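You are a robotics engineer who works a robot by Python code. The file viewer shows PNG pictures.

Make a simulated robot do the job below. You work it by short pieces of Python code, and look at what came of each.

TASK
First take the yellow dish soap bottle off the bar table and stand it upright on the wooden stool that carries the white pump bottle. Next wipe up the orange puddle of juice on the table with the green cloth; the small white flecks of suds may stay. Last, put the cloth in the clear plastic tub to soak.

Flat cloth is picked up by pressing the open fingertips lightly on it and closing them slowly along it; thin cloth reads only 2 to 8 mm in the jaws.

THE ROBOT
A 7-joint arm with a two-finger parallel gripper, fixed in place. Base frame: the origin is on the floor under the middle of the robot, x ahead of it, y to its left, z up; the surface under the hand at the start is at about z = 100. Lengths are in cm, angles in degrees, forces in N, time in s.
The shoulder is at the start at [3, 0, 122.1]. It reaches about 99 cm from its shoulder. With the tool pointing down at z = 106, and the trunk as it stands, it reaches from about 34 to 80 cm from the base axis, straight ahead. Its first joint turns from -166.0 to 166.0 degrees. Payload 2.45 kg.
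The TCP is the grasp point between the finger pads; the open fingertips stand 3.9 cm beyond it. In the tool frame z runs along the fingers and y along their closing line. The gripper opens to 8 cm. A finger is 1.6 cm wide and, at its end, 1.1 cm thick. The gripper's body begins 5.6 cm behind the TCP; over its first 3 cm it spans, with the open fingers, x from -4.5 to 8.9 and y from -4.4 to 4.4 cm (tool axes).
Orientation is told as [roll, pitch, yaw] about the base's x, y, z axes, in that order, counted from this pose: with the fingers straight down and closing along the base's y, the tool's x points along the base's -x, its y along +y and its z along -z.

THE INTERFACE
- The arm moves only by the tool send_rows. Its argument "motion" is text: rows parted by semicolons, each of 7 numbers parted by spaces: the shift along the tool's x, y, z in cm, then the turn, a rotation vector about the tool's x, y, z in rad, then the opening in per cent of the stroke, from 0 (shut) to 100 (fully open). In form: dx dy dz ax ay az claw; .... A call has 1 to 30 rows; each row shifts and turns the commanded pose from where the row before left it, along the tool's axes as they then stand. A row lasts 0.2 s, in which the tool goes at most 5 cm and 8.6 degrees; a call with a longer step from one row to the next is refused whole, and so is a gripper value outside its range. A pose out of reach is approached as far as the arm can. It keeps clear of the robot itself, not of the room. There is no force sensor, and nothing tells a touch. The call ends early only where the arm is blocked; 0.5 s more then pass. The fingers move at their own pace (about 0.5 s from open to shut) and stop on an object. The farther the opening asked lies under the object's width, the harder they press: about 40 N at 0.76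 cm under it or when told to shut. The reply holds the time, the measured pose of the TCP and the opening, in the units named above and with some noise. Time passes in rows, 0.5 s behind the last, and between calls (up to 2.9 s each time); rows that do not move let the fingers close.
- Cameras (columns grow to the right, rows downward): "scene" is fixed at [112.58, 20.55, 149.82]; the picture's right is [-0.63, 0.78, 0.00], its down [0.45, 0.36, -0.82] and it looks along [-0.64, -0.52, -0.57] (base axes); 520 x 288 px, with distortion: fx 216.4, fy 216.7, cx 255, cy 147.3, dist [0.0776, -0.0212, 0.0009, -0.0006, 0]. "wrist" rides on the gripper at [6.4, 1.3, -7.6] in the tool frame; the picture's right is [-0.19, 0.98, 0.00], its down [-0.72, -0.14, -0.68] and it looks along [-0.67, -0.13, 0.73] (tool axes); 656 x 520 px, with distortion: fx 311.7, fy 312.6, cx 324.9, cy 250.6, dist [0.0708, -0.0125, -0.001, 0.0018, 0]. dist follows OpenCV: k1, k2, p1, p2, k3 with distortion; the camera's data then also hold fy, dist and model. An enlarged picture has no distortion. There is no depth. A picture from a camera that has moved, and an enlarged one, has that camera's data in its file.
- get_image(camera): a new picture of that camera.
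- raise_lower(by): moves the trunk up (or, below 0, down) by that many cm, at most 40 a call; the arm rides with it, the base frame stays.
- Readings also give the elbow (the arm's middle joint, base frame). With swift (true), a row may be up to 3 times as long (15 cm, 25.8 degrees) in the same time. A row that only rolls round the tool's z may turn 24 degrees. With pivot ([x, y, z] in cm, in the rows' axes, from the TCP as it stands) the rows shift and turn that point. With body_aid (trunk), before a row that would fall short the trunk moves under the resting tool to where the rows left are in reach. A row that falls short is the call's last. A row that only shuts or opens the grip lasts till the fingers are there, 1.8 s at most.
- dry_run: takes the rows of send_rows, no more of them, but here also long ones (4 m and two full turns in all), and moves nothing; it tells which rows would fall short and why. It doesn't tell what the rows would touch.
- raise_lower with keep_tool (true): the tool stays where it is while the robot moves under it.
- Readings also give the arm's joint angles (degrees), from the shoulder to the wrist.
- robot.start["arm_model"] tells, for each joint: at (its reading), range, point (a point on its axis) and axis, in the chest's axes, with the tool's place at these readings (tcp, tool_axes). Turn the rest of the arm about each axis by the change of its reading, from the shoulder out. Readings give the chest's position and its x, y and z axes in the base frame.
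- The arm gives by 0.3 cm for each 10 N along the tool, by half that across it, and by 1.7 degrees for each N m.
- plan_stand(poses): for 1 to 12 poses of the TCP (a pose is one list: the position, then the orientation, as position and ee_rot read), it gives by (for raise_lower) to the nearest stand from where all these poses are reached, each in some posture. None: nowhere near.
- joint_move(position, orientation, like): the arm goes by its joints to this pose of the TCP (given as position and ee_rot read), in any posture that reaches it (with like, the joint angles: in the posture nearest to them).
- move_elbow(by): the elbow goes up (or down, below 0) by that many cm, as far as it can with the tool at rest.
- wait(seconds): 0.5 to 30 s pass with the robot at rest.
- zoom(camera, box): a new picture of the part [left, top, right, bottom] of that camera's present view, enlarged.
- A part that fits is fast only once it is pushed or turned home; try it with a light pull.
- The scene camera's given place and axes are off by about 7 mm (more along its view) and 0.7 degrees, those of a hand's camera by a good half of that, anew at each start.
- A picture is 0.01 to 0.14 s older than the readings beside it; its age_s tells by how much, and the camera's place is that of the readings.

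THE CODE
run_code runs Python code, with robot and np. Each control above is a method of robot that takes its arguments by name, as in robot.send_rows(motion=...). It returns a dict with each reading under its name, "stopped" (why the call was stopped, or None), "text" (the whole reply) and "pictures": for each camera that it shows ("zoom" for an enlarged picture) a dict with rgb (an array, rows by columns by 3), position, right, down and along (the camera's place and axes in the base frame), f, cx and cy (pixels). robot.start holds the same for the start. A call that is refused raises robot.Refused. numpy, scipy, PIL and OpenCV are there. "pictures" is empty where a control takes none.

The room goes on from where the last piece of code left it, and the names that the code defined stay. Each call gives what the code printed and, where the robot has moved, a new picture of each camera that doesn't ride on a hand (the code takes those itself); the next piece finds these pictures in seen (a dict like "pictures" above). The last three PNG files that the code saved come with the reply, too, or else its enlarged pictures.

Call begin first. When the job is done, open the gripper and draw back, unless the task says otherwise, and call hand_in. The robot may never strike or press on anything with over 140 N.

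Request:
begin()

```text
The code runs in /workdir/runs/start0.
clock: 0.0
position: [33.12, -35.92, 132.36]
ee_rot: [-0.1, -0.1, 0.0]
grip_width: 8.01
joint angles: [47.2, 9.1, -3.3, 100.4, 0.5, 70.5, -50.6]
elbow: [10.1, -7.59, 161.49]
trunk travel left (down, up): [-25.0, 29.0]
chest position: [0.12, 0.05, 122.04]
chest axes: [[1.0, 0.0001, -0.0003], [-0.0001, 1.0, 0.0001], [0.0003, -0.0001, 1.0]]
at 0 s; pictures: scene
```

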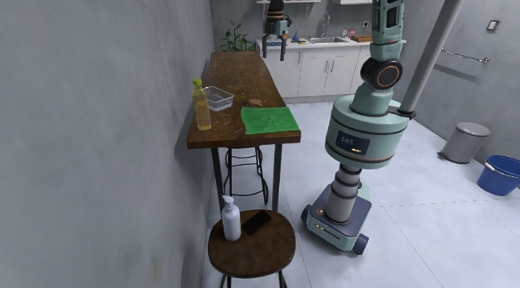

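```python
import numpy as np, cv2
from PIL import Image
print({k:(v if k!='pictures' else None) for k,v in robot.start.items()})
def save(p,name):
    Image.fromarray(p['rgb'].astype(np.uint8)).save(name)
def meta(p): return {k:v for k,v in p.items() if k!='rgb'}
r=robot.zoom(camera='scene',box=[170,60,320,160]); z1=r['pictures']['zoom']; save(z1,'z1.png'); print(meta(z1), z1['rgb'].shape)
r=robot.zoom(camera='scene',box=[180,180,320,288]); z2=r['pictures']['zoom']; save(z2,'z2.png'); print(meta(z2))
r=robot.get_image(camera='wrist'); w0=r['pictures']['wrist']; save(w0,'w0.png'); print(meta(w0)); print(r['text'])
```

```text
{'stopped': None, 'text': 'clock: 0.0\nposition: [33.12, -35.92, 132.36]\nee_rot: [-0.1, -0.1, 0.0]\ngrip_width: 8.01\njoint angles: [47.2, 9.1, -3.3, 100.4, 0.5, 70.5, -50.6]\nelbow: [10.1, -7.59, 161.49]\ntrunk travel left (down, up): [-25.0, 29.0]\nchest position: [0.12, 0.05, 122.04]\nchest axes: [[1.0, 0.0001, -0.0003], [-0.0001, 1.0, 0.0001], [0.0003, -0.0001, 1.0]]', 'clock': 0.0, 'position': [33.12, -35.92, 132.36], 'ee_rot': [-0.1, -0.1, 0.0], 'grip_width': 8.01, 'joint angles': [47.2, 9.1, -3.3, 100.4, 0.5, 70.5, -50.6], 'elbow': [10.1, -7.59, 161.49], 'trunk travel left (down, up)': [-25.0, 29.0], 'chest position': [0.12, 0.05, 122.04], 'chest axes': [[1.0, 0.0001, -0.0003], [-0.0001, 1.0, 0.0001], [0.0003, -0.0001, 1.0]], 'pictures': None, 'arm_model': {'at': [47.18, 9.11, -3.26, 100.43, 0.54, 70.48, -50.57], 'range': [[-164.0, 164.0], [-84.0, 118.0], [-147.0, 147.0], [2.0, 147.0], [-164.0, 164.0], [-115.0, 115.0], [-172.0, 172.0]], 'point': [[2.97, 0.01, -17.28], [2.97, 0.01, 0.03], [4.28, -1.4, 12.04], [9.81, -7.71, 39.45], [17.85, -17.43, 39.18], [33.09, -35.97, 30.67], [33.09, -35.97, 23.67]], 'axis': [[0.0003, -0.0001, -1.0], [0.7334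, 0.6798, 0.0001], [0.1074, -0.1161, 0.9874], [0.7704, 0.6375, -0.0088], [0.5986, -0.728, -0.3341], [0.7724, 0.6351, 0.0001], [0.0001, 0.0, -1.0]], 'slides': [False, False, False, False, False, False, False], 'tcp': [33.09, -35.97, 10.31], 'tool_axes': [[-1.0, 0.0001, -0.0001], [0.0001, 1.0, 0.0], [0.0001, 0.0, -1.0]]}}
{'position': array([112.58,  20.55, 149.82]), 'right': array([-0.63  ,  0.7766,  0.    ]), 'down': array([ 0.4455,  0.3614, -0.8191]), 'along': array([-0.6361, -0.5161, -0.5736]), 'f': 632.1, 'cx': 288.1, 'cy': 251.9, 'age_s': 0.023} (289, 520, 3)
{'position': array([112.58,  20.55, 149.82]), 'right': array([-0.63  ,  0.7766,  0.    ]), 'down': array([ 0.4455,  0.3614, -0.8191]), 'along': array([-0.6361, -0.5161, -0.5736]), 'f': 599.8, 'cx': 273.4, 'cy': -89.7, 'age_s': 0.023}
{'position': array([ 26.72, -34.87, 140.04]), 'right': array([1.941e-01, 9.810e-01, 6.000e-04]), 'down': array([ 0.7182, -0.1424,  0.6812]), 'along': array([ 0.6683, -0.1319, -0.7321]), 'f': 311.7, 'cx': 324.9, 'cy': 250.6, 'fy': 312.6, 'dist': array([ 0.0708, -0.0125, -0.001 ,  0.0018,  0.    ]), 'model': 'radial', 'age_s': 0.04}
taken
at 0 s; pictures: z1.png, z2.png, w0.png
```

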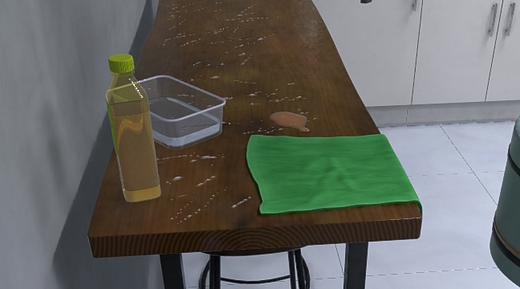

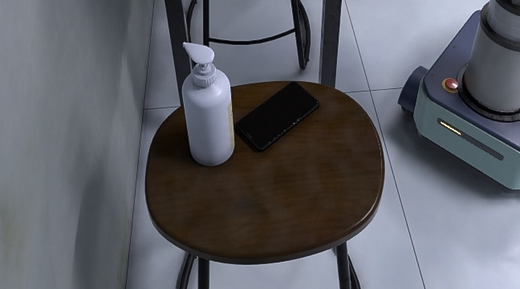

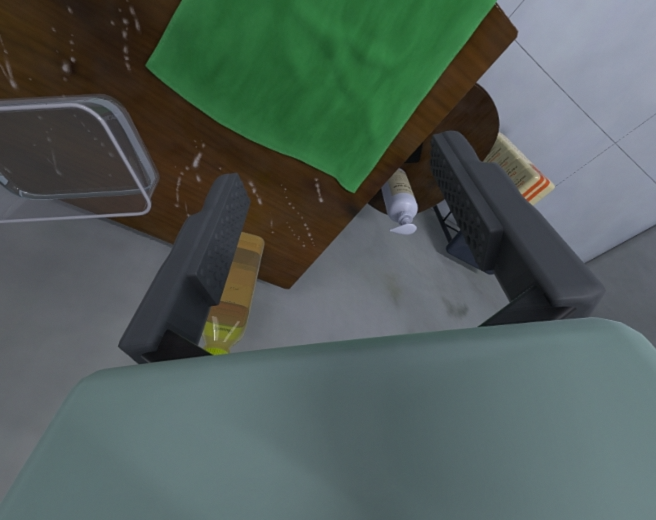

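```python
from scipy.spatial.transform import Rotation as Rot
def ray(p,u,v):
    fx=p['f']; fy=p.get('fy',fx)
    if p.get('dist') is not None:
        K=np.array([[fx,0,p['cx']],[0,fy,p['cy']],[0,0,1.]])
        x,y=cv2.undistortPoints(np.array([[[u,v]]],float),K,np.array(p['dist'],float))[0,0]
    else:
        x=(u-p['cx'])/fx; y=(v-p['cy'])/fy
    d=np.array(p['along'])+x*np.array(p['right'])+y*np.array(p['down'])
    return np.array(p['position'],float), d/np.linalg.norm(d)
def onz(p,u,v,z):
    o,d=ray(p,u,v); return o+d*(z-o[2])/d[2]
def tri(*obs):
    A=np.zeros((3,3)); b=np.zeros(3); rs=[]
    for p,u,v in obs:
        o,d=ray(p,u,v); M=np.eye(3)-np.outer(d,d); A+=M; b+=M@o; rs.append((o,M))
    x=np.linalg.solve(A,b)
    return x,[round(float(np.linalg.norm(M@(x-o))),2) for o,M in rs]
def proj(p,X):
    X=np.array(X,float)-np.array(p['position'])
    c=np.array([X@p['right'],X@p['down'],X@p['along']])
    fx=p['f']; fy=p.get('fy',fx)
    K=np.array([[fx,0,p['cx']],[0,fy,p['cy']],[0,0,1.]])
    d=np.array(p['dist'],float) if p.get('dist') is not None else np.zeros(5)
    return cv2.projectPoints(c.reshape(1,3),np.zeros(3),np.zeros(3),K,d)[0].ravel()
np.set_printoptions(precision=2,suppress=True)
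print('table corner near wall', tri((z1,89,237),(w0,289,289)))
print('table corner robot side', tri((z1,421,217),(w0,517,31)))
print('cloth corner', tri((z1,261,214),(w0,354,192)))
print('cloth corner2', tri((z1,249,136),(w0,147,66)))
print('cap', tri((z1,121,60),(w0,216,355)))
print('pump', tri((z2,199,51),(w0,405,229)))
for n,(u,v) in dict(bottle=(142,197),pud=(289,120),tub=(180,140),c3=(386,134),c4=(419,202),tfar=(311,0),tfar2=(160,0)).items(): print(n,onz(z1,u,v,100))
print(robot.start['pictures']['scene'].keys())
```

```text
table corner near wall (array([ 71.75, -50.52,  99.5 ]), [0.79, 0.79])
table corner robot side (array([ 36.88, -15.71,  99.01]), [0.64, 0.64])
cloth corner (array([ 52.02, -34.86,  99.81]), [0.82, 0.82])
cloth corner2 (array([ 31.86, -55.37,  99.63]), [0.82, 0.82])
cap (array([ 58.24, -54.26, 120.76]), [0.19, 0.19])
pump (array([ 74.04, -25.2 ,  84.39]), [0.64, 0.64])
bottle [ 60.11 -51.53 100.  ]
pud [ 22.27 -52.5  100.  ]
tub [ 42.   -62.32 100.  ]
c3 [ 15.88 -34.29 100.  ]
c4 [ 34.1  -17.02 100.  ]
tfar [ -56.01 -106.83  100.  ]
tfar2 [ -25.68 -144.22  100.  ]
dict_keys(['position', 'right', 'down', 'along', 'f', 'cx', 'cy', 'fy', 'dist', 'model', 'age_s', 'rgb'])
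at 0 s; pictures: none, as the robot has not moved
```

```python
R0=np.diag([-1.,1,-1])
def Rof(e): return Rot.from_euler('xyz',e,degrees=True).as_matrix()@R0
def eof(R): return Rot.from_matrix(R@R0.T).as_euler('xyz',degrees=True)
def Rtool(yaw,lean=0,roll=0):
    # lean: tool z leans outward (towards heading yaw) from straight down; roll about tool z
    return Rot.from_euler('z',yaw,degrees=True).as_matrix()@Rot.from_euler('y',-lean,degrees=True).as_matrix()@R0@Rot.from_euler('z',roll,degrees=True).as_matrix()
S={'p':np.array(robot.start['position']),'R':Rof([0,0,0]),'g':100}
def show(r):
    print({k:r.get(k) for k in ['clock','position','ee_rot','grip_width','joint angles','elbow','trunk travel left (down, up)','stopped']})
def mkrows(p0,Ra,p1,Rb,g,step=3.0,astep=6.0,ease=True):
    p0=np.array(p0,float);p1=np.array(p1,float)
    rv=Rot.from_matrix(Ra.T@Rb).as_rotvec()
    n=max(1,int(np.ceil(max(np.linalg.norm(p1-p0)/step,np.degrees(np.linalg.norm(rv))/astep))))
    w=np.ones(n)
    if ease and n>=3: w=np.concatenate([[.35],[.65],np.ones(n-2),[.65],[.35]])
    w=w/w.sum(); rows=[]; R=Ra.copy()
    for k in w:
        d=R.T@((p1-p0)*k); rows.append(list(d)+list(rv*k)+[g]); R=R@Rot.from_rotvec(rv*k).as_matrix()
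    return rows
def txt(rows): return '; '.join(' '.join('%.4f'%x for x in r) for r in rows)
def send(rows,**kw):
    for i in range(0,len(rows),30):
        r=robot.send_rows(motion=txt(rows[i:i+30]),**kw)
        if r['stopped']: print('STOPPED',r['text']); break
    return r
def sync(r): S['p']=np.array(r['position']); S['R']=Rof(r['ee_rot'])
def go(p=None,R=None,g=None,step=3.0,astep=6.0,quiet=False,**kw):
    p=S['p'] if p is None else np.array(p,float); R=S['R'] if R is None else R; g=S['g'] if g is None else g
    r=send(mkrows(S['p'],S['R'],p,R,g,step,astep),**kw)
    S['p']=p.copy();S['R']=R.copy();S['g']=g
    if r['stopped']: sync(r)
    S['r']=r
    if not quiet: show(r); print('  err',np.array(r['position'])-p, 'ang %.1f'%np.degrees(np.linalg.norm(Rot.from_matrix(R.T@Rof(r['ee_rot'])).as_rotvec())))
    return r
def dry(*poses):
    p,R=S['p'],S['R']; rows=[]
    for q,Q in poses:
        rows+=mkrows(p,R,q,Q,S['g'],step=12,astep=25,ease=False); p,R=np.array(q,float),Q
    print(robot.dry_run(motion=txt(rows))['text'])
def wrist(name):
    p=robot.get_image(camera='wrist')['pictures']['wrist']; save(p,name); return p
def zoom(cam,box,name):
    p=robot.zoom(camera=cam,box=box)['pictures']['zoom']; save(p,name); return p
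z3=zoom('scene',[175,72,250,136],'z3.png')
z4=zoom('scene',[228,85,310,140],'z4.png')
dry(([42,-36,132],Rtool(-42,0)))
dry(([52,-8,118],Rtool(-15,0)))
```

```text
every row is in reach
every row is in reach
at 0 s; pictures: scene, z3.png, z4.png
```

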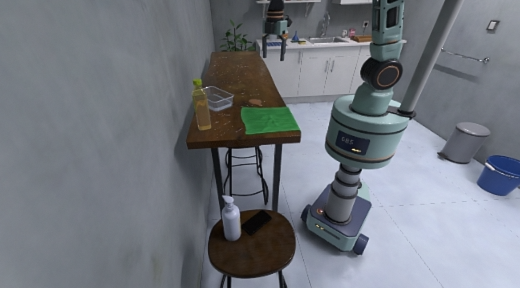

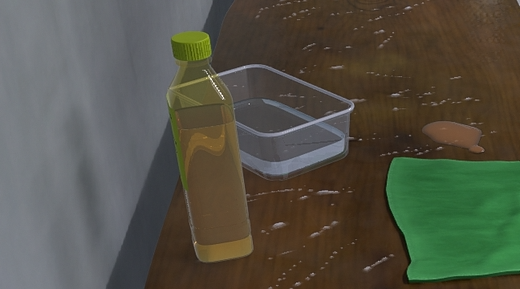

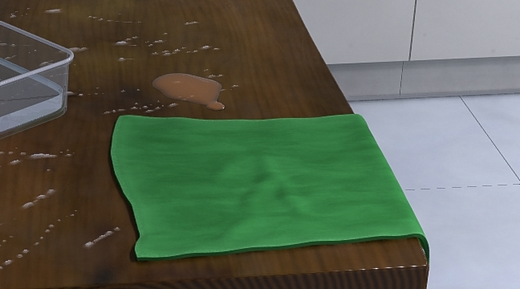

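```python
go([38,-34,130],Rtool(-42,10))
w1=wrist('w1.png')
go([48,-22,130],Rtool(-55,10))
w2=wrist('w2.png')
```

```text
{'clock': 2.5, 'position': [38.08, -34.12, 130.14], 'ee_rot': [-0.1, -10.1, -42.1], 'grip_width': 8.01, 'joint angles': [39.8, 8.0, -5.1, 106.1, 1.3, 55.9, -3.3], 'elbow': [10.1, -6.58, 162.0], 'trunk travel left (down, up)': [-25.0, 29.0], 'stopped': None}
  err [ 0.08 -0.12  0.14] ang 0.2
{'clock': 4.6, 'position': [48.09, -21.93, 130.12], 'ee_rot': [0.0, -10.0, -54.9], 'grip_width': 8.01, 'joint angles': [24.2, 10.2, 0.2, 103.1, -6.0, 58.2, 33.7], 'elbow': [13.24, -4.57, 161.38], 'trunk travel left (down, up)': [-25.0, 29.0], 'stopped': None}
  err [0.09 0.07 0.12] ang 0.1
at 5 s; pictures: scene, w1.png, w2.png
```

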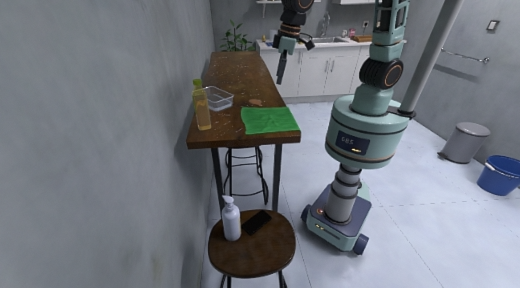

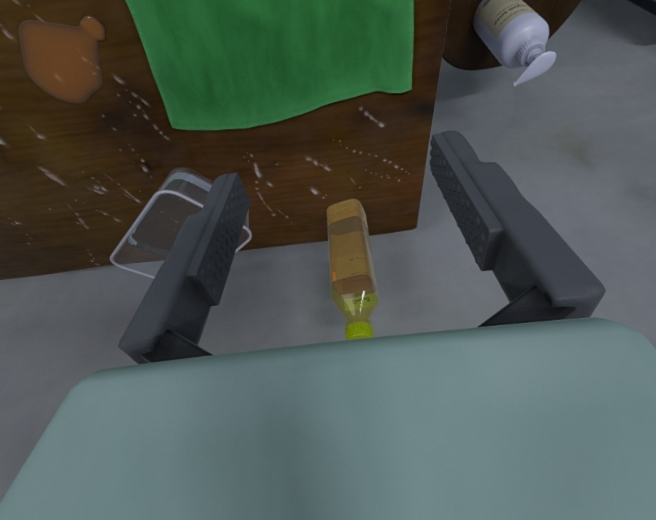

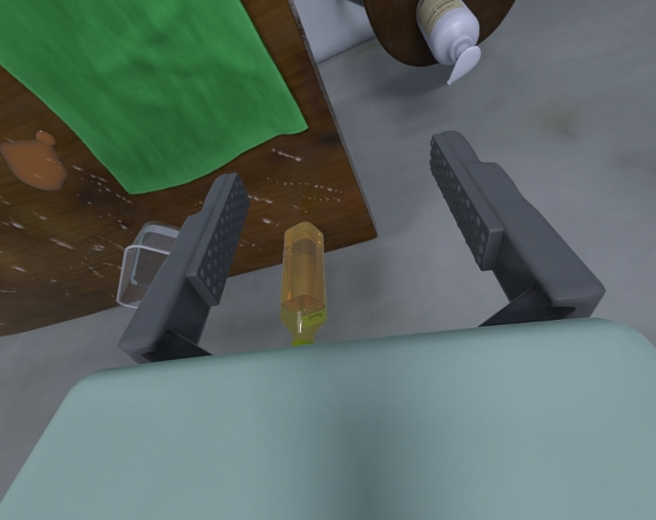

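```python
b2=zoom('wrist',[230,205,390,355],'b2.png')
go([50,-8,122],Rtool(-20,-15))
w3=wrist('w3.png')
go([56,2,110],Rtool(-35,-15))
w4=wrist('w4.png')
```

```text
{'clock': 7.1, 'position': [50.05, -7.92, 121.84], 'ee_rot': [-0.1, 15.1, -19.8], 'grip_width': 8.01, 'joint angles': [18.5, 22.6, 10.0, 99.8, -1.2, 72.7, 11.6], 'elbow': [21.37, -5.58, 157.89], 'trunk travel left (down, up)': [-25.0, 29.0], 'stopped': None}
  err [ 0.05  0.08 -0.16] ang 0.3
{'clock': 9.3, 'position': [56.04, 1.78, 110.07], 'ee_rot': [0.3, 15.2, -34.9], 'grip_width': 8.01, 'joint angles': [9.2, 37.0, 10.9, 96.5, 2.7, 59.5, 33.4], 'elbow': [30.34, -3.67, 152.14], 'trunk travel left (down, up)': [-25.0, 29.0], 'stopped': None}
  err [ 0.04 -0.22  0.07] ang 0.4
at 9 s; pictures: scene, b2.png, w3.png, w4.png
```

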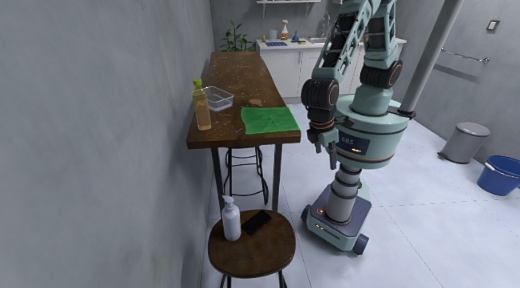

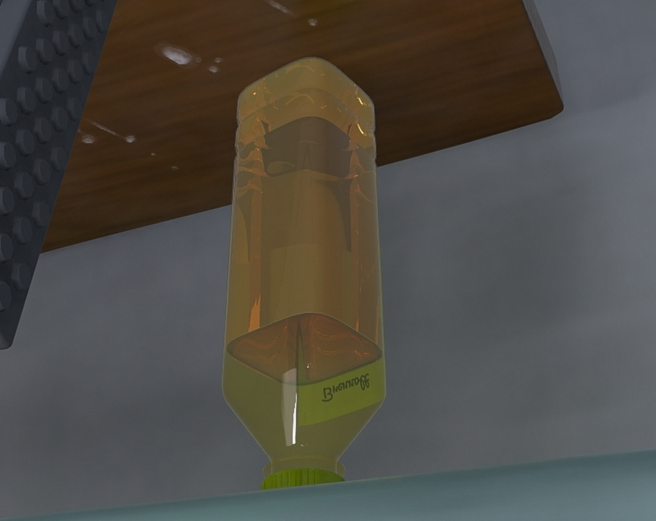

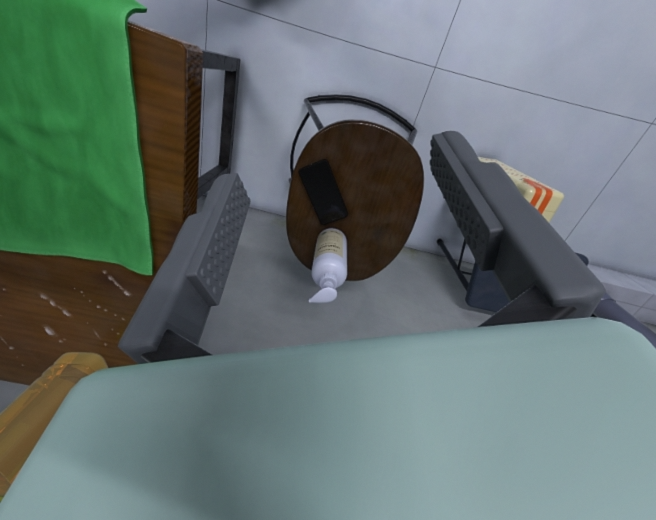

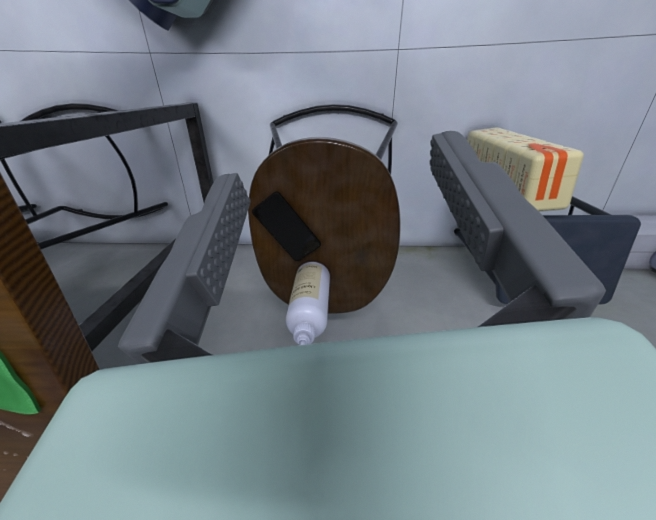

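```python
s4=zoom('wrist',[200,125,460,330],'s4.png')
go([66,8,100],Rtool(-60,-20))
w5=wrist('w5.png')
s5=zoom('wrist',[200,125,460,330],'s5.png')
```

```text
{'clock': 11.4, 'position': [66.0, 7.95, 99.95], 'ee_rot': [0.1, 20.1, -60.0], 'grip_width': 8.01, 'joint angles': [3.2, 56.8, 8.2, 75.4, 12.8, 58.3, 54.2], 'elbow': [39.0, -1.44, 140.94], 'trunk travel left (down, up)': [-25.0, 29.0], 'stopped': None}
  err [ 0.   -0.05 -0.05] ang 0.1
at 11 s; pictures: scene, s4.png, w5.png, s5.png
```

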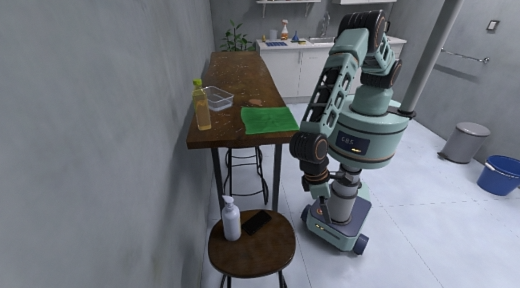

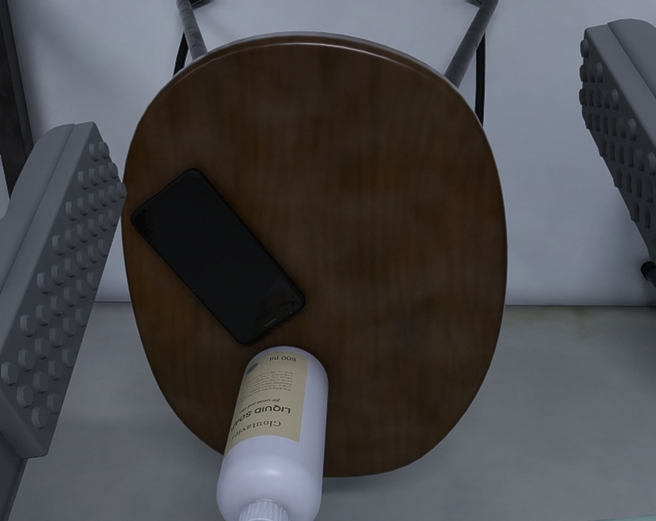

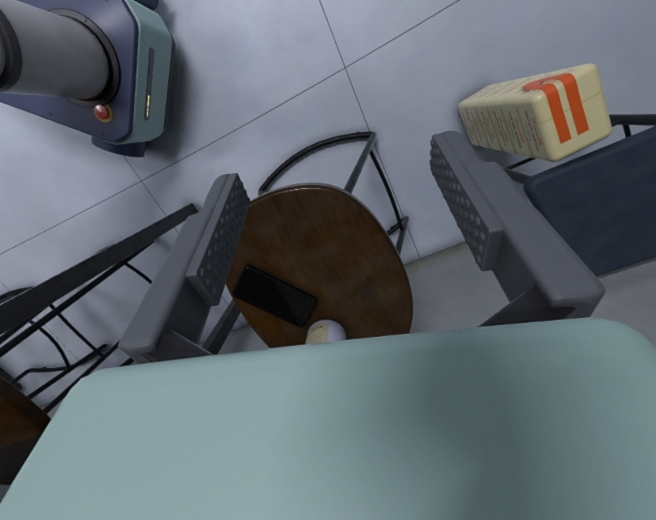

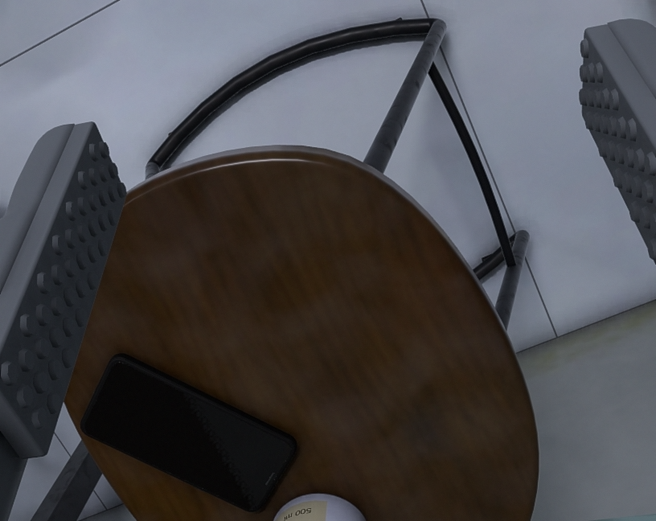

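```python
# phone corners
for a,b,c,d in [((194,168),(116,353),(293,81),(325,159)),((130,219),(80,428),(320,103),(299,170)),((246,345),(260,513),(257,152),(322,226)),((306,301),(298,442),(235,126),(347,215))]:
    pass
C=[((194,170),(117,355),(325,159)),((132,219),(82,428),(299,170)),((246,343),(259,511),(322,225)),((305,301),(297,442),(347,214))]
Z=[(320,103),(294,82),(235,126),(258,151)]
for (a,b,c),zz in zip(C,Z):
    print(tri((s4,*a),(s5,*b)), tri((s4,*a),(s5,*b),(w3,*c)), tri((s4,*a),(s5,*b),(z2,*zz)))
print('spot',tri((s4,407,328),(s5,425,433)))
print('floor cross', tri((w5,345,67),(w4,399,49),(w3,435,67)))
print('cloth corner', tri((w0,354,192),(w1,412,91),(w2,308,130),(w3,152,275)))
print('cloth corner2', tri((w0,147,66),(w1,172,128),(w2,130,194)))
print('table corner', tri((w0,289,289),(w1,416,228),(w2,377,237)))
print('puddle drop', tri((w1,91,27),(w2,45,137)))
print('pump tip',tri((w1,515,85),(w2,448,84),(w3,309,302),(w0,390,231)))
```

```text
(array([ 57.65, -16.06,  61.98]), [0.04, 0.04]) (array([ 57.5 , -16.28,  61.42]), [0.17, 0.15, 0.26]) (array([ 57.68, -14.44,  64.87]), [0.56, 0.46, 0.51])
(array([ 56.75, -22.26,  62.4 ]), [0.03, 0.03]) (array([ 56.6 , -22.39,  62.05]), [0.16, 0.17, 0.31]) (array([ 56.83, -20.56,  64.82]), [0.52, 0.38, 0.48])
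(array([ 70.38, -24.29,  62.19]), [0.16, 0.16]) (array([ 70.42, -24.69,  61.53]), [0.18, 0.24, 0.19]) (array([ 69.84, -22.62,  64.54]), [0.44, 0.41, 0.33])
(array([ 71.17, -18.12,  61.71]), [0.09, 0.09]) (array([ 71.08, -18.21,  61.4 ]), [0.12, 0.24, 0.33]) (array([ 70.64, -16.91,  63.87]), [0.34, 0.33, 0.22])
spot (array([ 79.03, -14.12,  61.47]), [0.3, 0.3])
floor cross (array([60.  , 23.59, -2.32]), [0.22, 0.26, 0.22])
cloth corner (array([ 52.94, -35.85,  99.65]), [0.38, 0.29, 0.38, 0.3])
cloth corner2 (array([ 32.38, -56.35,  99.97]), [0.32, 0.24, 0.19])
table corner (array([ 72.88, -51.52,  99.42]), [0.23, 0.2, 0.16])
puddle drop (array([ 23.23, -51.28,  98.75]), [0.02, 0.02])
pump tip (array([ 75.26, -29.14,  83.34]), [0.18, 0.17, 0.18, 0.2])
at 11 s; pictures: none, as the robot has not moved
```

```python
from scipy.optimize import least_squares
for p in [w0,w1,w2,w3,w4,w5,s4,s5,b2]: p['cam']='w'
for p in [z1,z2,z3,z4]: p['cam']='s'
def corr(p,x):
    q=dict(p); A=np.array([p['right'],p['down'],p['along']]).T
    A2=A@Rot.from_rotvec(np.radians(x[3:6])).as_matrix()
    q['position']=np.array(p['position'])+A@x[:3]; q['right'],q['down'],q['along']=A2.T
    return q
tracks=[]
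for (a,b,c),zz in zip(C,Z): tracks.append([(s4,*a),(s5,*b),(w3,*c),(z2,*zz)])
tracks+= [[(w5,345,67),(w4,399,49),(w3,435,67)],
 [(w0,354,192),(w1,412,91),(w2,308,130),(w3,152,275),(z1,261,214),(z4,137,259)],
 [(w0,147,66),(w1,172,128),(w2,130,194),(z1,249,136),(z4,119,116)],
 [(w0,289,289),(w1,416,228),(w2,377,237),(z1,89,237)],
 [(w1,91,27),(w2,45,137),(z4,216,106)],
 [(w1,515,85),(w2,448,84),(w3,309,302),(w0,390,231),(z2,183,44)],
 [(w0,318,187),(w1,372,118),(w2,287,155),(w3,118,284),(z4,100,238)],
 [(w5,128,156),(w4,150,53),(w3,207,0)][:0] ,
]
tracks=[t for t in tracks if len(t)>1]
def BA(tracks,floor=(4,)):
    X0=np.array([tri(*t)[0] for t in tracks])
    def f(x):
        res=[x[:3]/0.3,x[3:6]/0.4,x[6:9]/0.7,x[9:12]/0.7]
        X=x[12:].reshape(-1,3)
        for t,P in zip(tracks,X):
            for p,u,v in t:
                q=corr(p,x[:6] if p['cam']=='w' else x[6:12])
                sig=max(1.2,p['f']/ (300 if p['cam']=='w' else 400))
                res.append((proj(q,P)-[u,v])/sig)
        for i in floor: res.append([X[i,2]/0.2])
        return np.concatenate(res)
    s=least_squares(f,np.concatenate([np.zeros(12),X0.ravel()]),loss='soft_l1')
    print('wrist',s.x[:6],'scene',s.x[6:12],'rms',np.sqrt(np.mean(s.fun**2)))
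    print(s.x[12:].reshape(-1,3))
    return s
sol=BA(tracks)
```

```text
wrist [-0.48 -0.16 -0.45 -0.14 -0.09  0.08] scene [-0.51 -0.19 -1.51  0.09 -0.71 -0.02] rms 0.5783269204346182
[[ 56.98 -16.38  61.97]
 [ 56.09 -22.78  62.06]
 [ 69.9  -24.89  61.95]
 [ 70.71 -18.68  61.41]
 [ 59.57  22.99  -0.01]
 [ 52.42 -36.06  99.8 ]
 [ 31.8  -56.84  99.64]
 [ 72.71 -52.    99.25]
 [ 22.67 -51.02  99.17]
 [ 74.92 -29.42  83.33]
 [ 51.29 -41.33  99.14]]
at 11 s; pictures: none, as the robot has not moved
```

```python
XW=sol.x[:6]; XS=sol.x[6:12]
def cw(p): return corr(p,XW if p.get('cam','w')=='w' else XS)
for n,uv in dict(near=(308,57),l=(237,98),r=(374,100)).items(): print('bottom',n,onz(cw(b2),*uv,99.4))
for uv in [(329,206),(357,199),(366,215)]: print('w1 bottom',onz(cw(w1),*uv,99.4))
for uv in [(198,262),(251,254),(194,243)]: print('z3 bottom',onz(cw(z3),*uv,99.4))
print('cap top',tri((cw(z3),191,38),(cw(w1),360,333)))
print('cap bottom',tri((cw(z3),193,54),(cw(w1),359,327),(cw(b2),303,478)))
for z in [111,112,113,114]:
    print(z,[onz(cw(b2),*uv,z)[:2] for uv in [(303,313),(227,349),(305,386),(383,352)]])
print('seat')
for uv in [(300,42),(200,62),(135,140),(122,230),(150,360),(215,450),(350,477),(430,450),(490,370),(507,260),(485,130),(440,75)]: print(onz(cw(s4),*uv,61)[:2],end=' ')
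print('pump base',onz(cw(s4),288,348,61),onz(cw(z2),212,152,61))
```

```text
bottom near [ 58.37 -52.82  99.4 ]
bottom l [ 56.06 -57.15  99.4 ]
bottom r [ 62.8  -54.65  99.4 ]
w1 bottom [ 56.1  -56.55  99.4 ]
w1 bottom [ 58.87 -52.7   99.4 ]
w1 bottom [ 62.64 -54.62  99.4 ]
z3 bottom [ 62.92 -55.71  99.4 ]
z3 bottom [ 58.37 -52.71  99.4 ]
z3 bottom [ 60.64 -59.25  99.4 ]
cap top (array([ 59.25, -55.74, 121.32]), [0.38, 0.38])
cap bottom (array([ 59.38, -55.81, 120.07]), [0.14, 0.01, 0.14])
111 [array([ 60.11, -57.87]), array([ 57.85, -62.62]), array([ 63.03, -65.25]), array([ 65.35, -60.22])]
112 [array([ 59.48, -56.19]), array([ 57.31, -60.75]), array([ 62.29, -63.28]), array([ 64.52, -58.45])]
113 [array([ 58.85, -54.51]), array([ 56.77, -58.89]), array([ 61.54, -61.32]), array([ 63.68, -56.68])]
114 [array([ 58.22, -52.83]), array([ 56.23, -57.02]), array([ 60.8 , -59.35]), array([ 62.85, -54.91])]
seat
[56.48 -4.29] [ 52.33 -10.32] [ 52.53 -18.13] [ 56.3  -24.63] [ 65.47 -32.51] [ 75.77 -35.76] [ 86.57 -28.96] [ 89.34 -21.53] [ 86.53 -12.19] [79.58 -4.65] [70.39  0.82] [65.12  1.11] pump base [ 73.   -23.02  61.  ] [ 75.47 -24.92  61.  ]
at 11 s; pictures: none, as the robot has not moved
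```

```python
Rg=Rtool(-24.5,70); B=np.array([59.5,-55.9,111.3])
pre=B-15*Rg[:,2]
Rp=Rtool(-10,70); P=np.array([72.5,-11,73.0])
print(robot.plan_stand(poses=[list(pre)+list(eof(Rg)),list(B)+list(eof(Rg))])['text'])
print(robot.plan_stand(poses=[list(P)+list(eof(Rp)),list(P-12*Rp[:,2])+list(eof(Rp))])['text'])
dry(([56,-5,122],Rtool(-25,10)),([50,-35,128],Rtool(-24.5,50)),(pre,Rg),(B,Rg))
```

```text
by: 0.0
by: -10.0
every row is in reach
at 11 s; pictures: scene
```

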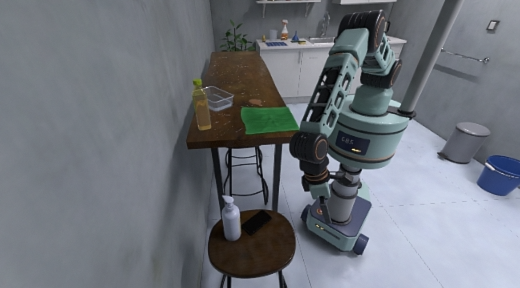

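```python
go([56,-5,122],Rtool(-25,10))
go([50,-35,128],Rtool(-24.5,50))
go(pre,Rg)
w6=wrist('w6.png')
z5=zoom('scene',[170,30,330,150],'z5.png')
```

```text
{'clock': 14.4, 'position': [56.02, -5.05, 122.01], 'ee_rot': [-0.2, -9.8, -24.9], 'grip_width': 8.01, 'joint angles': [7.8, 18.4, 4.6, 104.9, -6.9, 47.8, 25.6], 'elbow': [19.37, -1.95, 159.53], 'trunk travel left (down, up)': [-25.0, 29.0], 'stopped': None}
  err [ 0.02 -0.05  0.01] ang 0.3
{'clock': 17.5, 'position': [50.1, -34.96, 128.09], 'ee_rot': [-0.4, -49.8, -24.4], 'grip_width': 8.01, 'joint angles': [76.2, 13.7, 40.0, 117.1, 41.4, 5.3, -56.2], 'elbow': [8.73, -11.27, 160.98], 'trunk travel left (down, up)': [-25.0, 29.0], 'stopped': None}
  err [0.1  0.04 0.09] ang 0.4
{'clock': 19.8, 'position': [46.67, -49.95, 116.5], 'ee_rot': [0.0, -69.8, -24.4], 'grip_width': 8.01, 'joint angles': [107.8, 64.2, 71.4, 113.4, 6.5, -20.6, -69.4], 'elbow': [-4.69, -36.51, 138.78], 'trunk travel left (down, up)': [-25.0, 29.0], 'stopped': None}
  err [-0.    0.1   0.07] ang 0.2
at 20 s; pictures: scene, w6.png, z5.png
```

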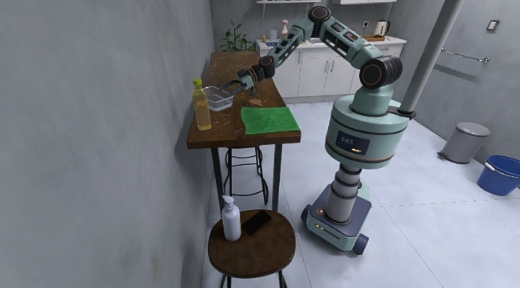

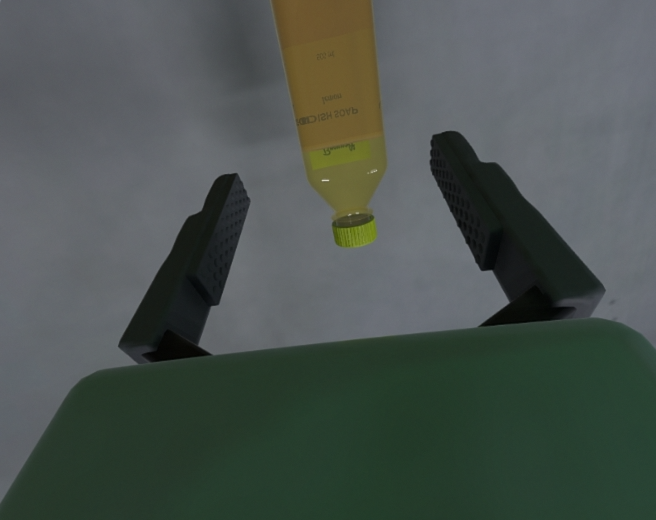

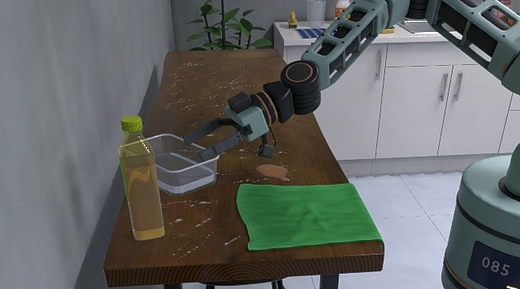

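```python
def overlay(p,polys,name,scale=2):
    im=cv2.resize(p['rgb'].astype(np.uint8),None,fx=scale,fy=scale,interpolation=cv2.INTER_CUBIC)
    q=cw(p)
    for poly in polys:
        pts=np.array([proj(q,X) for X in poly])*scale+(scale-1)/2
        if len(pts)==1: cv2.circle(im,tuple(int(round(a)) for a in pts[0]),3,(255,0,0),-1)
        else: cv2.polylines(im,[np.round(pts).astype(np.int32)],True,(255,0,0),1)
    Image.fromarray(im).save(name)
def sq(c,yaw,h,z):
    return [np.array([c[0],c[1],z])+Rot.from_euler('z',yaw,degrees=True).apply([a*h,b*h,0]) for a,b in [(1,1),(1,-1),(-1,-1),(-1,1)]]
def circ(c,r,z): return [np.array([c[0]+r*np.cos(t),c[1]+r*np.sin(t),z]) for t in np.linspace(0,2*np.pi,24)]
def fing(p,R,w=8):
    return [[p+R@np.array([x,s*w/2,z]) for x,z in [(-.8,3.9),(.8,3.9),(.8,-1),(-.8,-1)]] for s in (1,-1)]
r=S['r']
overlay(w6,[sq(B,-24.5,2.7,114),sq(B,-24.5,2.7,111),circ(B,1.7,121.4)]+fing(np.array(r['position']),Rof(r['ee_rot'])),'o.png')
print(tri((cw(w6),355,236),(cw(z3),191,38),(cw(w1),360,333)))
```

```text
(array([ 59.23, -55.73, 121.35]), [0.05, 0.36, 0.4])
at 20 s; pictures: o.png
```

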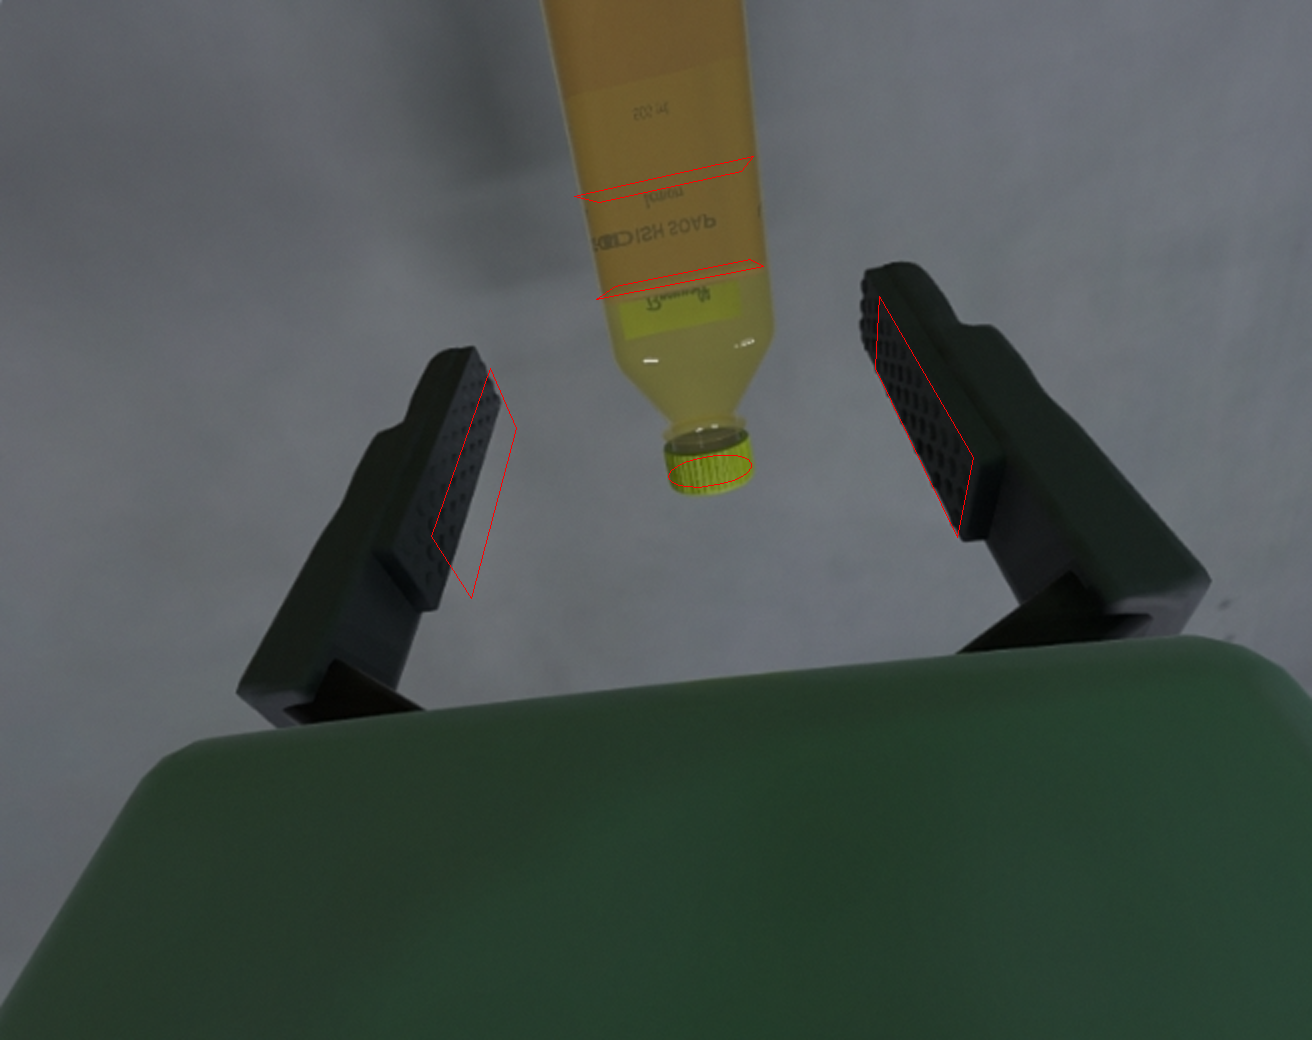

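```python
w6['cam']='w'
p6,R6=np.array(r['position']),Rof(r['ee_rot'])
known=[(w6,p6+R6@np.array(t),uv) for t,uv in [((.8,-4,3.9),(238,174)),((-.8,-4,3.9),(250,201)),((.8,4,3.9),(432,136)),((-.8,4,3.9),(431,167))]]
def BA(tracks,floor=(4,)):
    X0=np.array([tri(*t)[0] for t in tracks])
    def f(x):
        res=[x[:3]/0.3,x[3:6]/0.4,x[6:9]/0.7,x[9:12]/0.7]
        X=x[12:].reshape(-1,3)
        for t,P in zip(tracks,X):
            for p,u,v in t:
                q=corr(p,x[:6] if p.get('cam','w')=='w' else x[6:12])
                sig=max(1.2,p['f']/ (300 if p.get('cam','w')=='w' else 400))
                res.append((proj(q,P)-[u,v])/sig)
        for p,P,uv in known: res.append((proj(corr(p,x[:6]),P)-uv)/2.0)
        for i in floor: res.append([X[i,2]/0.2])
        return np.concatenate(res)
    s=least_squares(f,np.concatenate([np.zeros(12),X0.ravel()]),loss='soft_l1')
    print('wrist',s.x[:6],'scene',s.x[6:12],'rms',np.sqrt(np.mean(s.fun**2)))
    print(s.x[12:].reshape(-1,3))
    return s
tracks.append([(w6,354,230),(z3,192,47),(w1,359,330)])
sol=BA(tracks); XW=sol.x[:6]; XS=sol.x[6:12]
```

```text
wrist [-0.15  0.39 -0.57  0.05 -0.38  0.25] scene [-0.51 -0.3  -1.63  0.18 -0.72  0.24] rms 0.7033814599877934
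[[ 57.15 -16.44  62.46]
 [ 56.24 -22.83  62.54]
 [ 69.98 -24.99  62.39]
 [ 70.81 -18.78  61.88]
 [ 59.67  22.92  -0.  ]
 [ 52.61 -36.01 100.23]
 [ 31.9  -56.66 100.16]
 [ 72.68 -52.    99.73]
 [ 22.82 -50.83  99.7 ]
 [ 75.03 -29.5   83.81]
 [ 51.47 -41.28  99.59]
 [ 59.1  -55.52 121.29]]
at 20 s; pictures: none, as the robot has not moved
```

```python
Bc=np.array([59.2,-55.65]); hd=np.array([np.cos(np.radians(-24.5)),np.sin(np.radians(-24.5)),0])
G=np.array([Bc[0],Bc[1],111.8])-0.7*hd
go(G-7*Rg[:,2],Rg,step=2)
w7=wrist('w7.png'); r=S['r']
overlay(w7,[sq(Bc,-24.5,2.7,114),sq(Bc,-24.5,2.7,111),circ(Bc,1.7,121.4)]+fing(np.array(r['position']),Rof(r['ee_rot'])),'o.png')
```

```text
{'clock': 21.5, 'position': [52.47, -52.5, 114.4], 'ee_rot': [-0.1, -70.0, -24.6], 'grip_width': 8.01, 'joint angles': [98.5, 67.6, 67.9, 102.6, 8.0, -19.1, -71.2], 'elbow': [1.27, -37.89, 136.28], 'trunk travel left (down, up)': [-25.0, 29.0], 'stopped': None}
  err [-0.11  0.13  0.21] ang 0.2
at 21 s; pictures: scene, w7.png, o.png
```

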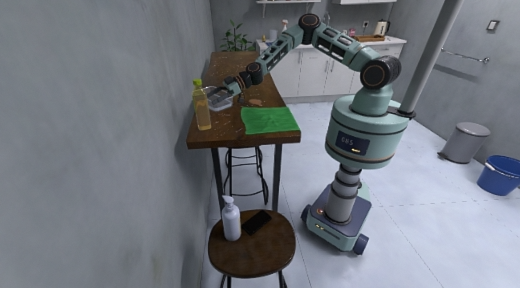

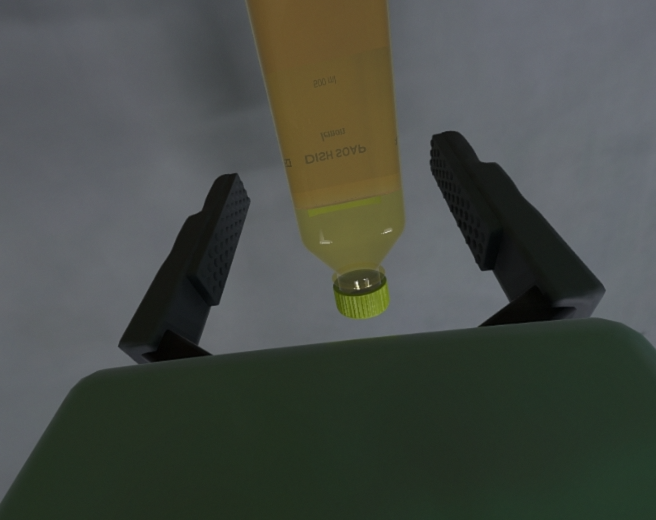

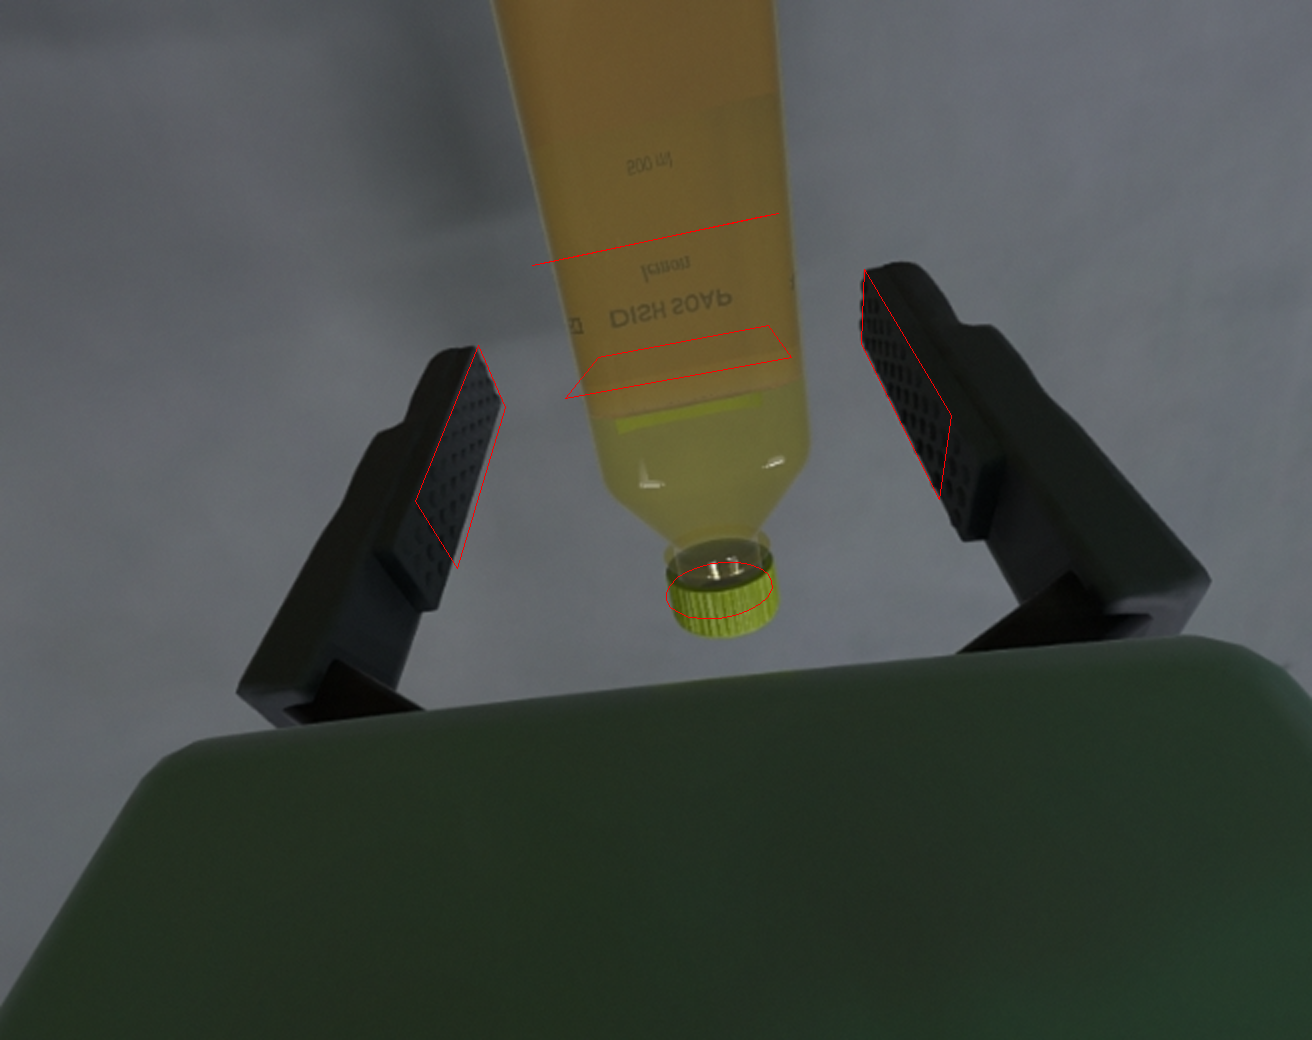

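```python
G=G+0.15*Rg[:,1]
go(G,Rg,step=1.5)
w8=wrist('w8.png')
z6=zoom('scene',[175,65,265,135],'z6.png')
```

```text
{'clock': 23.7, 'position': [58.59, -55.2, 112.01], 'ee_rot': [-0.1, -70.0, -24.6], 'grip_width': 8.01, 'joint angles': [88.8, 71.4, 63.9, 89.9, 7.8, -16.2, -70.8], 'elbow': [7.2, -39.05, 133.4], 'trunk travel left (down, up)': [-25.0, 29.0], 'stopped': None}
  err [-0.04  0.02  0.21] ang 0.2
at 24 s; pictures: scene, w8.png, z6.png
```

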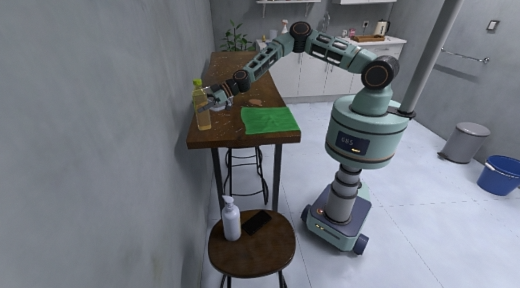

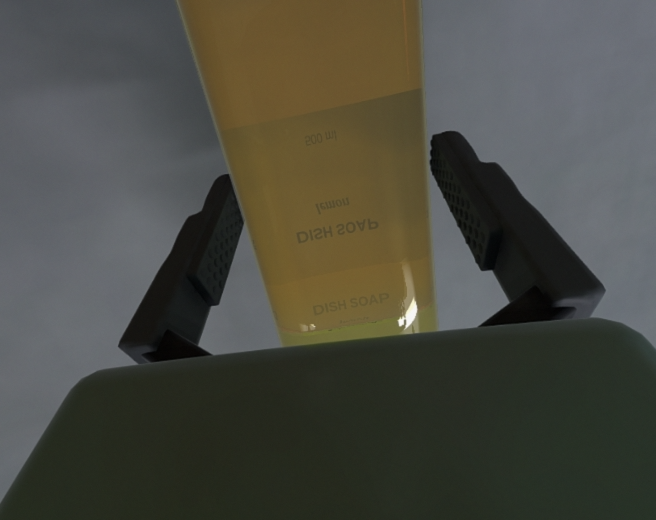

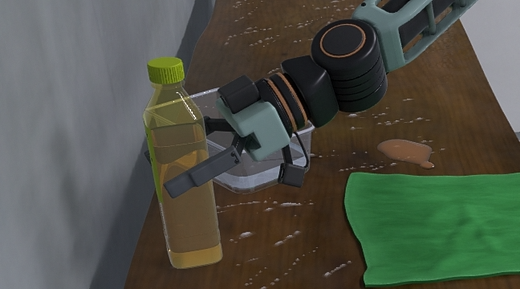

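```python
def grip(seq):
    r=send([[0,0,0,0,0,0,g] for g in seq]); S['g']=seq[-1]; S['r']=r; show(r); return r
r=grip([88,78,72,66,60,55,55])
w9=wrist('w9.png')
z7=zoom('scene',[175,65,265,135],'z7.png')
```

```text
{'clock': 26.3, 'position': [58.53, -55.18, 111.96], 'ee_rot': [0.1, -69.9, -24.8], 'grip_width': 6.08, 'joint angles': [88.8, 71.2, 63.8, 89.9, 7.9, -16.1, -70.6], 'elbow': [7.37, -39.02, 133.11], 'trunk travel left (down, up)': [-25.0, 29.0], 'stopped': None}
at 26 s; pictures: scene, w9.png, z7.png
```

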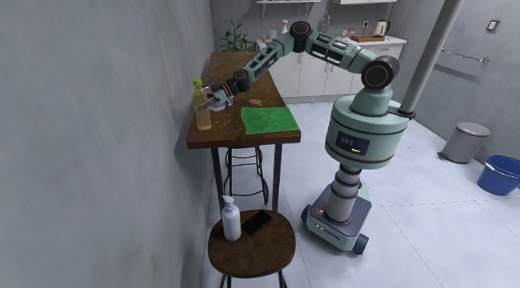

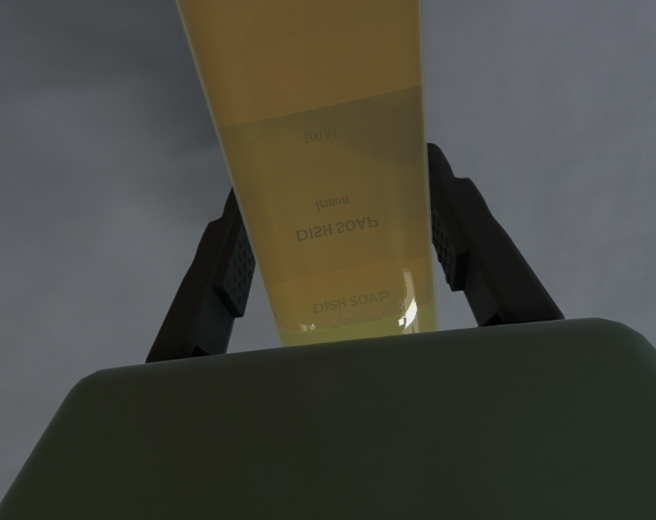

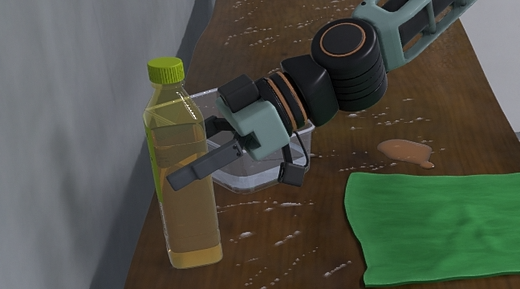

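```python
r=grip([55,55,55])
w9=wrist('w9.png')
```

```text
{'clock': 27.0, 'position': [58.54, -55.18, 111.95], 'ee_rot': [0.1, -69.9, -24.7], 'grip_width': 6.08, 'joint angles': [88.8, 71.2, 63.8, 89.9, 7.9, -16.1, -70.6], 'elbow': [7.37, -39.02, 133.11], 'trunk travel left (down, up)': [-25.0, 29.0], 'stopped': None}
at 27 s; pictures: scene, w9.png
```

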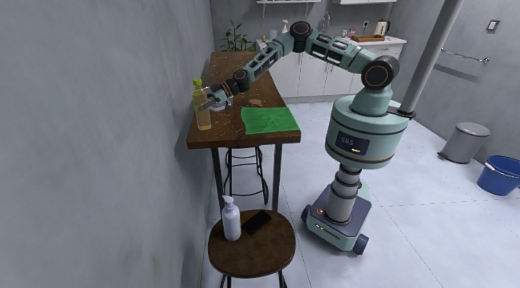

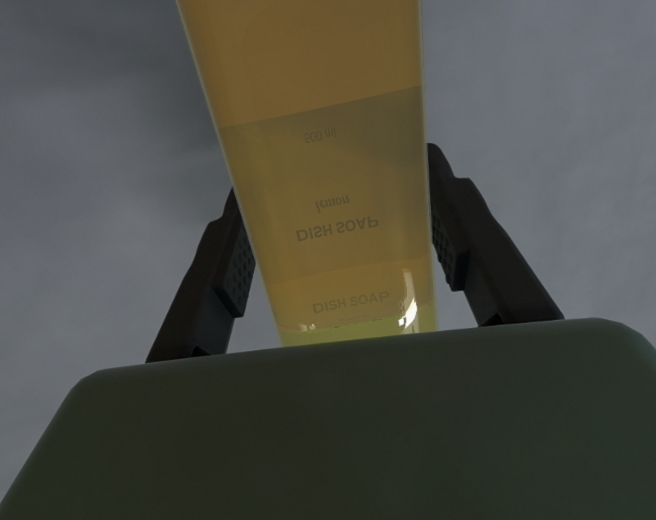

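```python
go(G+[0,0,5],Rg,step=1.2)
w10=wrist('w10.png')
z8=zoom('scene',[175,65,265,135],'z8.png')
```

```text
{'clock': 28.9, 'position': [58.55, -55.35, 116.88], 'ee_rot': [-0.2, -70.1, -24.4], 'grip_width': 5.87, 'joint angles': [88.6, 65.4, 63.5, 90.1, 13.1, -13.9, -70.6], 'elbow': [7.49, -37.4, 137.26], 'trunk travel left (down, up)': [-25.0, 29.0], 'stopped': None}
  err [-0.08 -0.13  0.08] ang 0.1
at 29 s; pictures: scene, w10.png, z8.png
```

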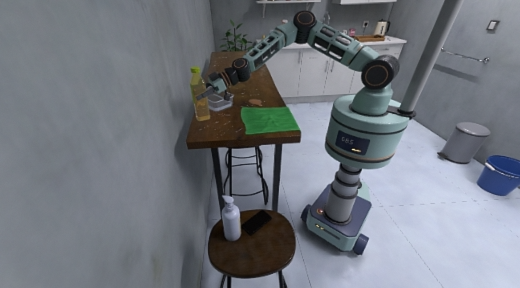

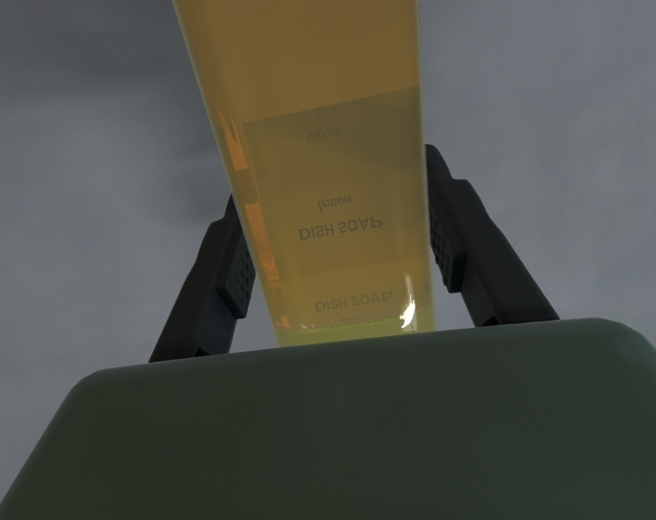

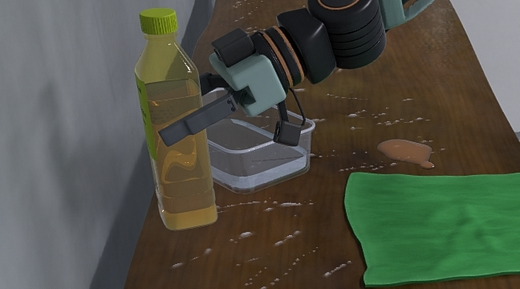

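```python
Rp=Rtool(-30,70)
dry(([58,-50,121],Rg),([70,-10,121],Rp),([71,-10,90],Rp))
go([58,-50,121],Rg,step=2.5)
go([71,-8,121],Rp,step=3)
```

```text
every row is in reach
{'clock': 30.7, 'position': [58.1, -49.88, 121.17], 'ee_rot': [-0.2, -70.1, -24.5], 'grip_width': 5.87, 'joint angles': [90.1, 57.4, 65.0, 99.2, 16.5, -18.2, -67.3], 'elbow': [6.57, -35.21, 142.52], 'trunk travel left (down, up)': [-25.0, 29.0], 'stopped': None}
  err [0.1  0.12 0.17] ang 0.2
{'clock': 34.6, 'position': [70.84, -8.11, 121.18], 'ee_rot': [-0.1, -69.7, -29.9], 'grip_width': 5.87, 'joint angles': [44.5, 52.5, 65.6, 109.2, 44.7, -69.1, -63.9], 'elbow': [29.15, -20.67, 145.59], 'trunk travel left (down, up)': [-25.0, 29.0], 'stopped': None}
  err [-0.16 -0.11  0.18] ang 0.3
at 35 s; pictures: scene
```

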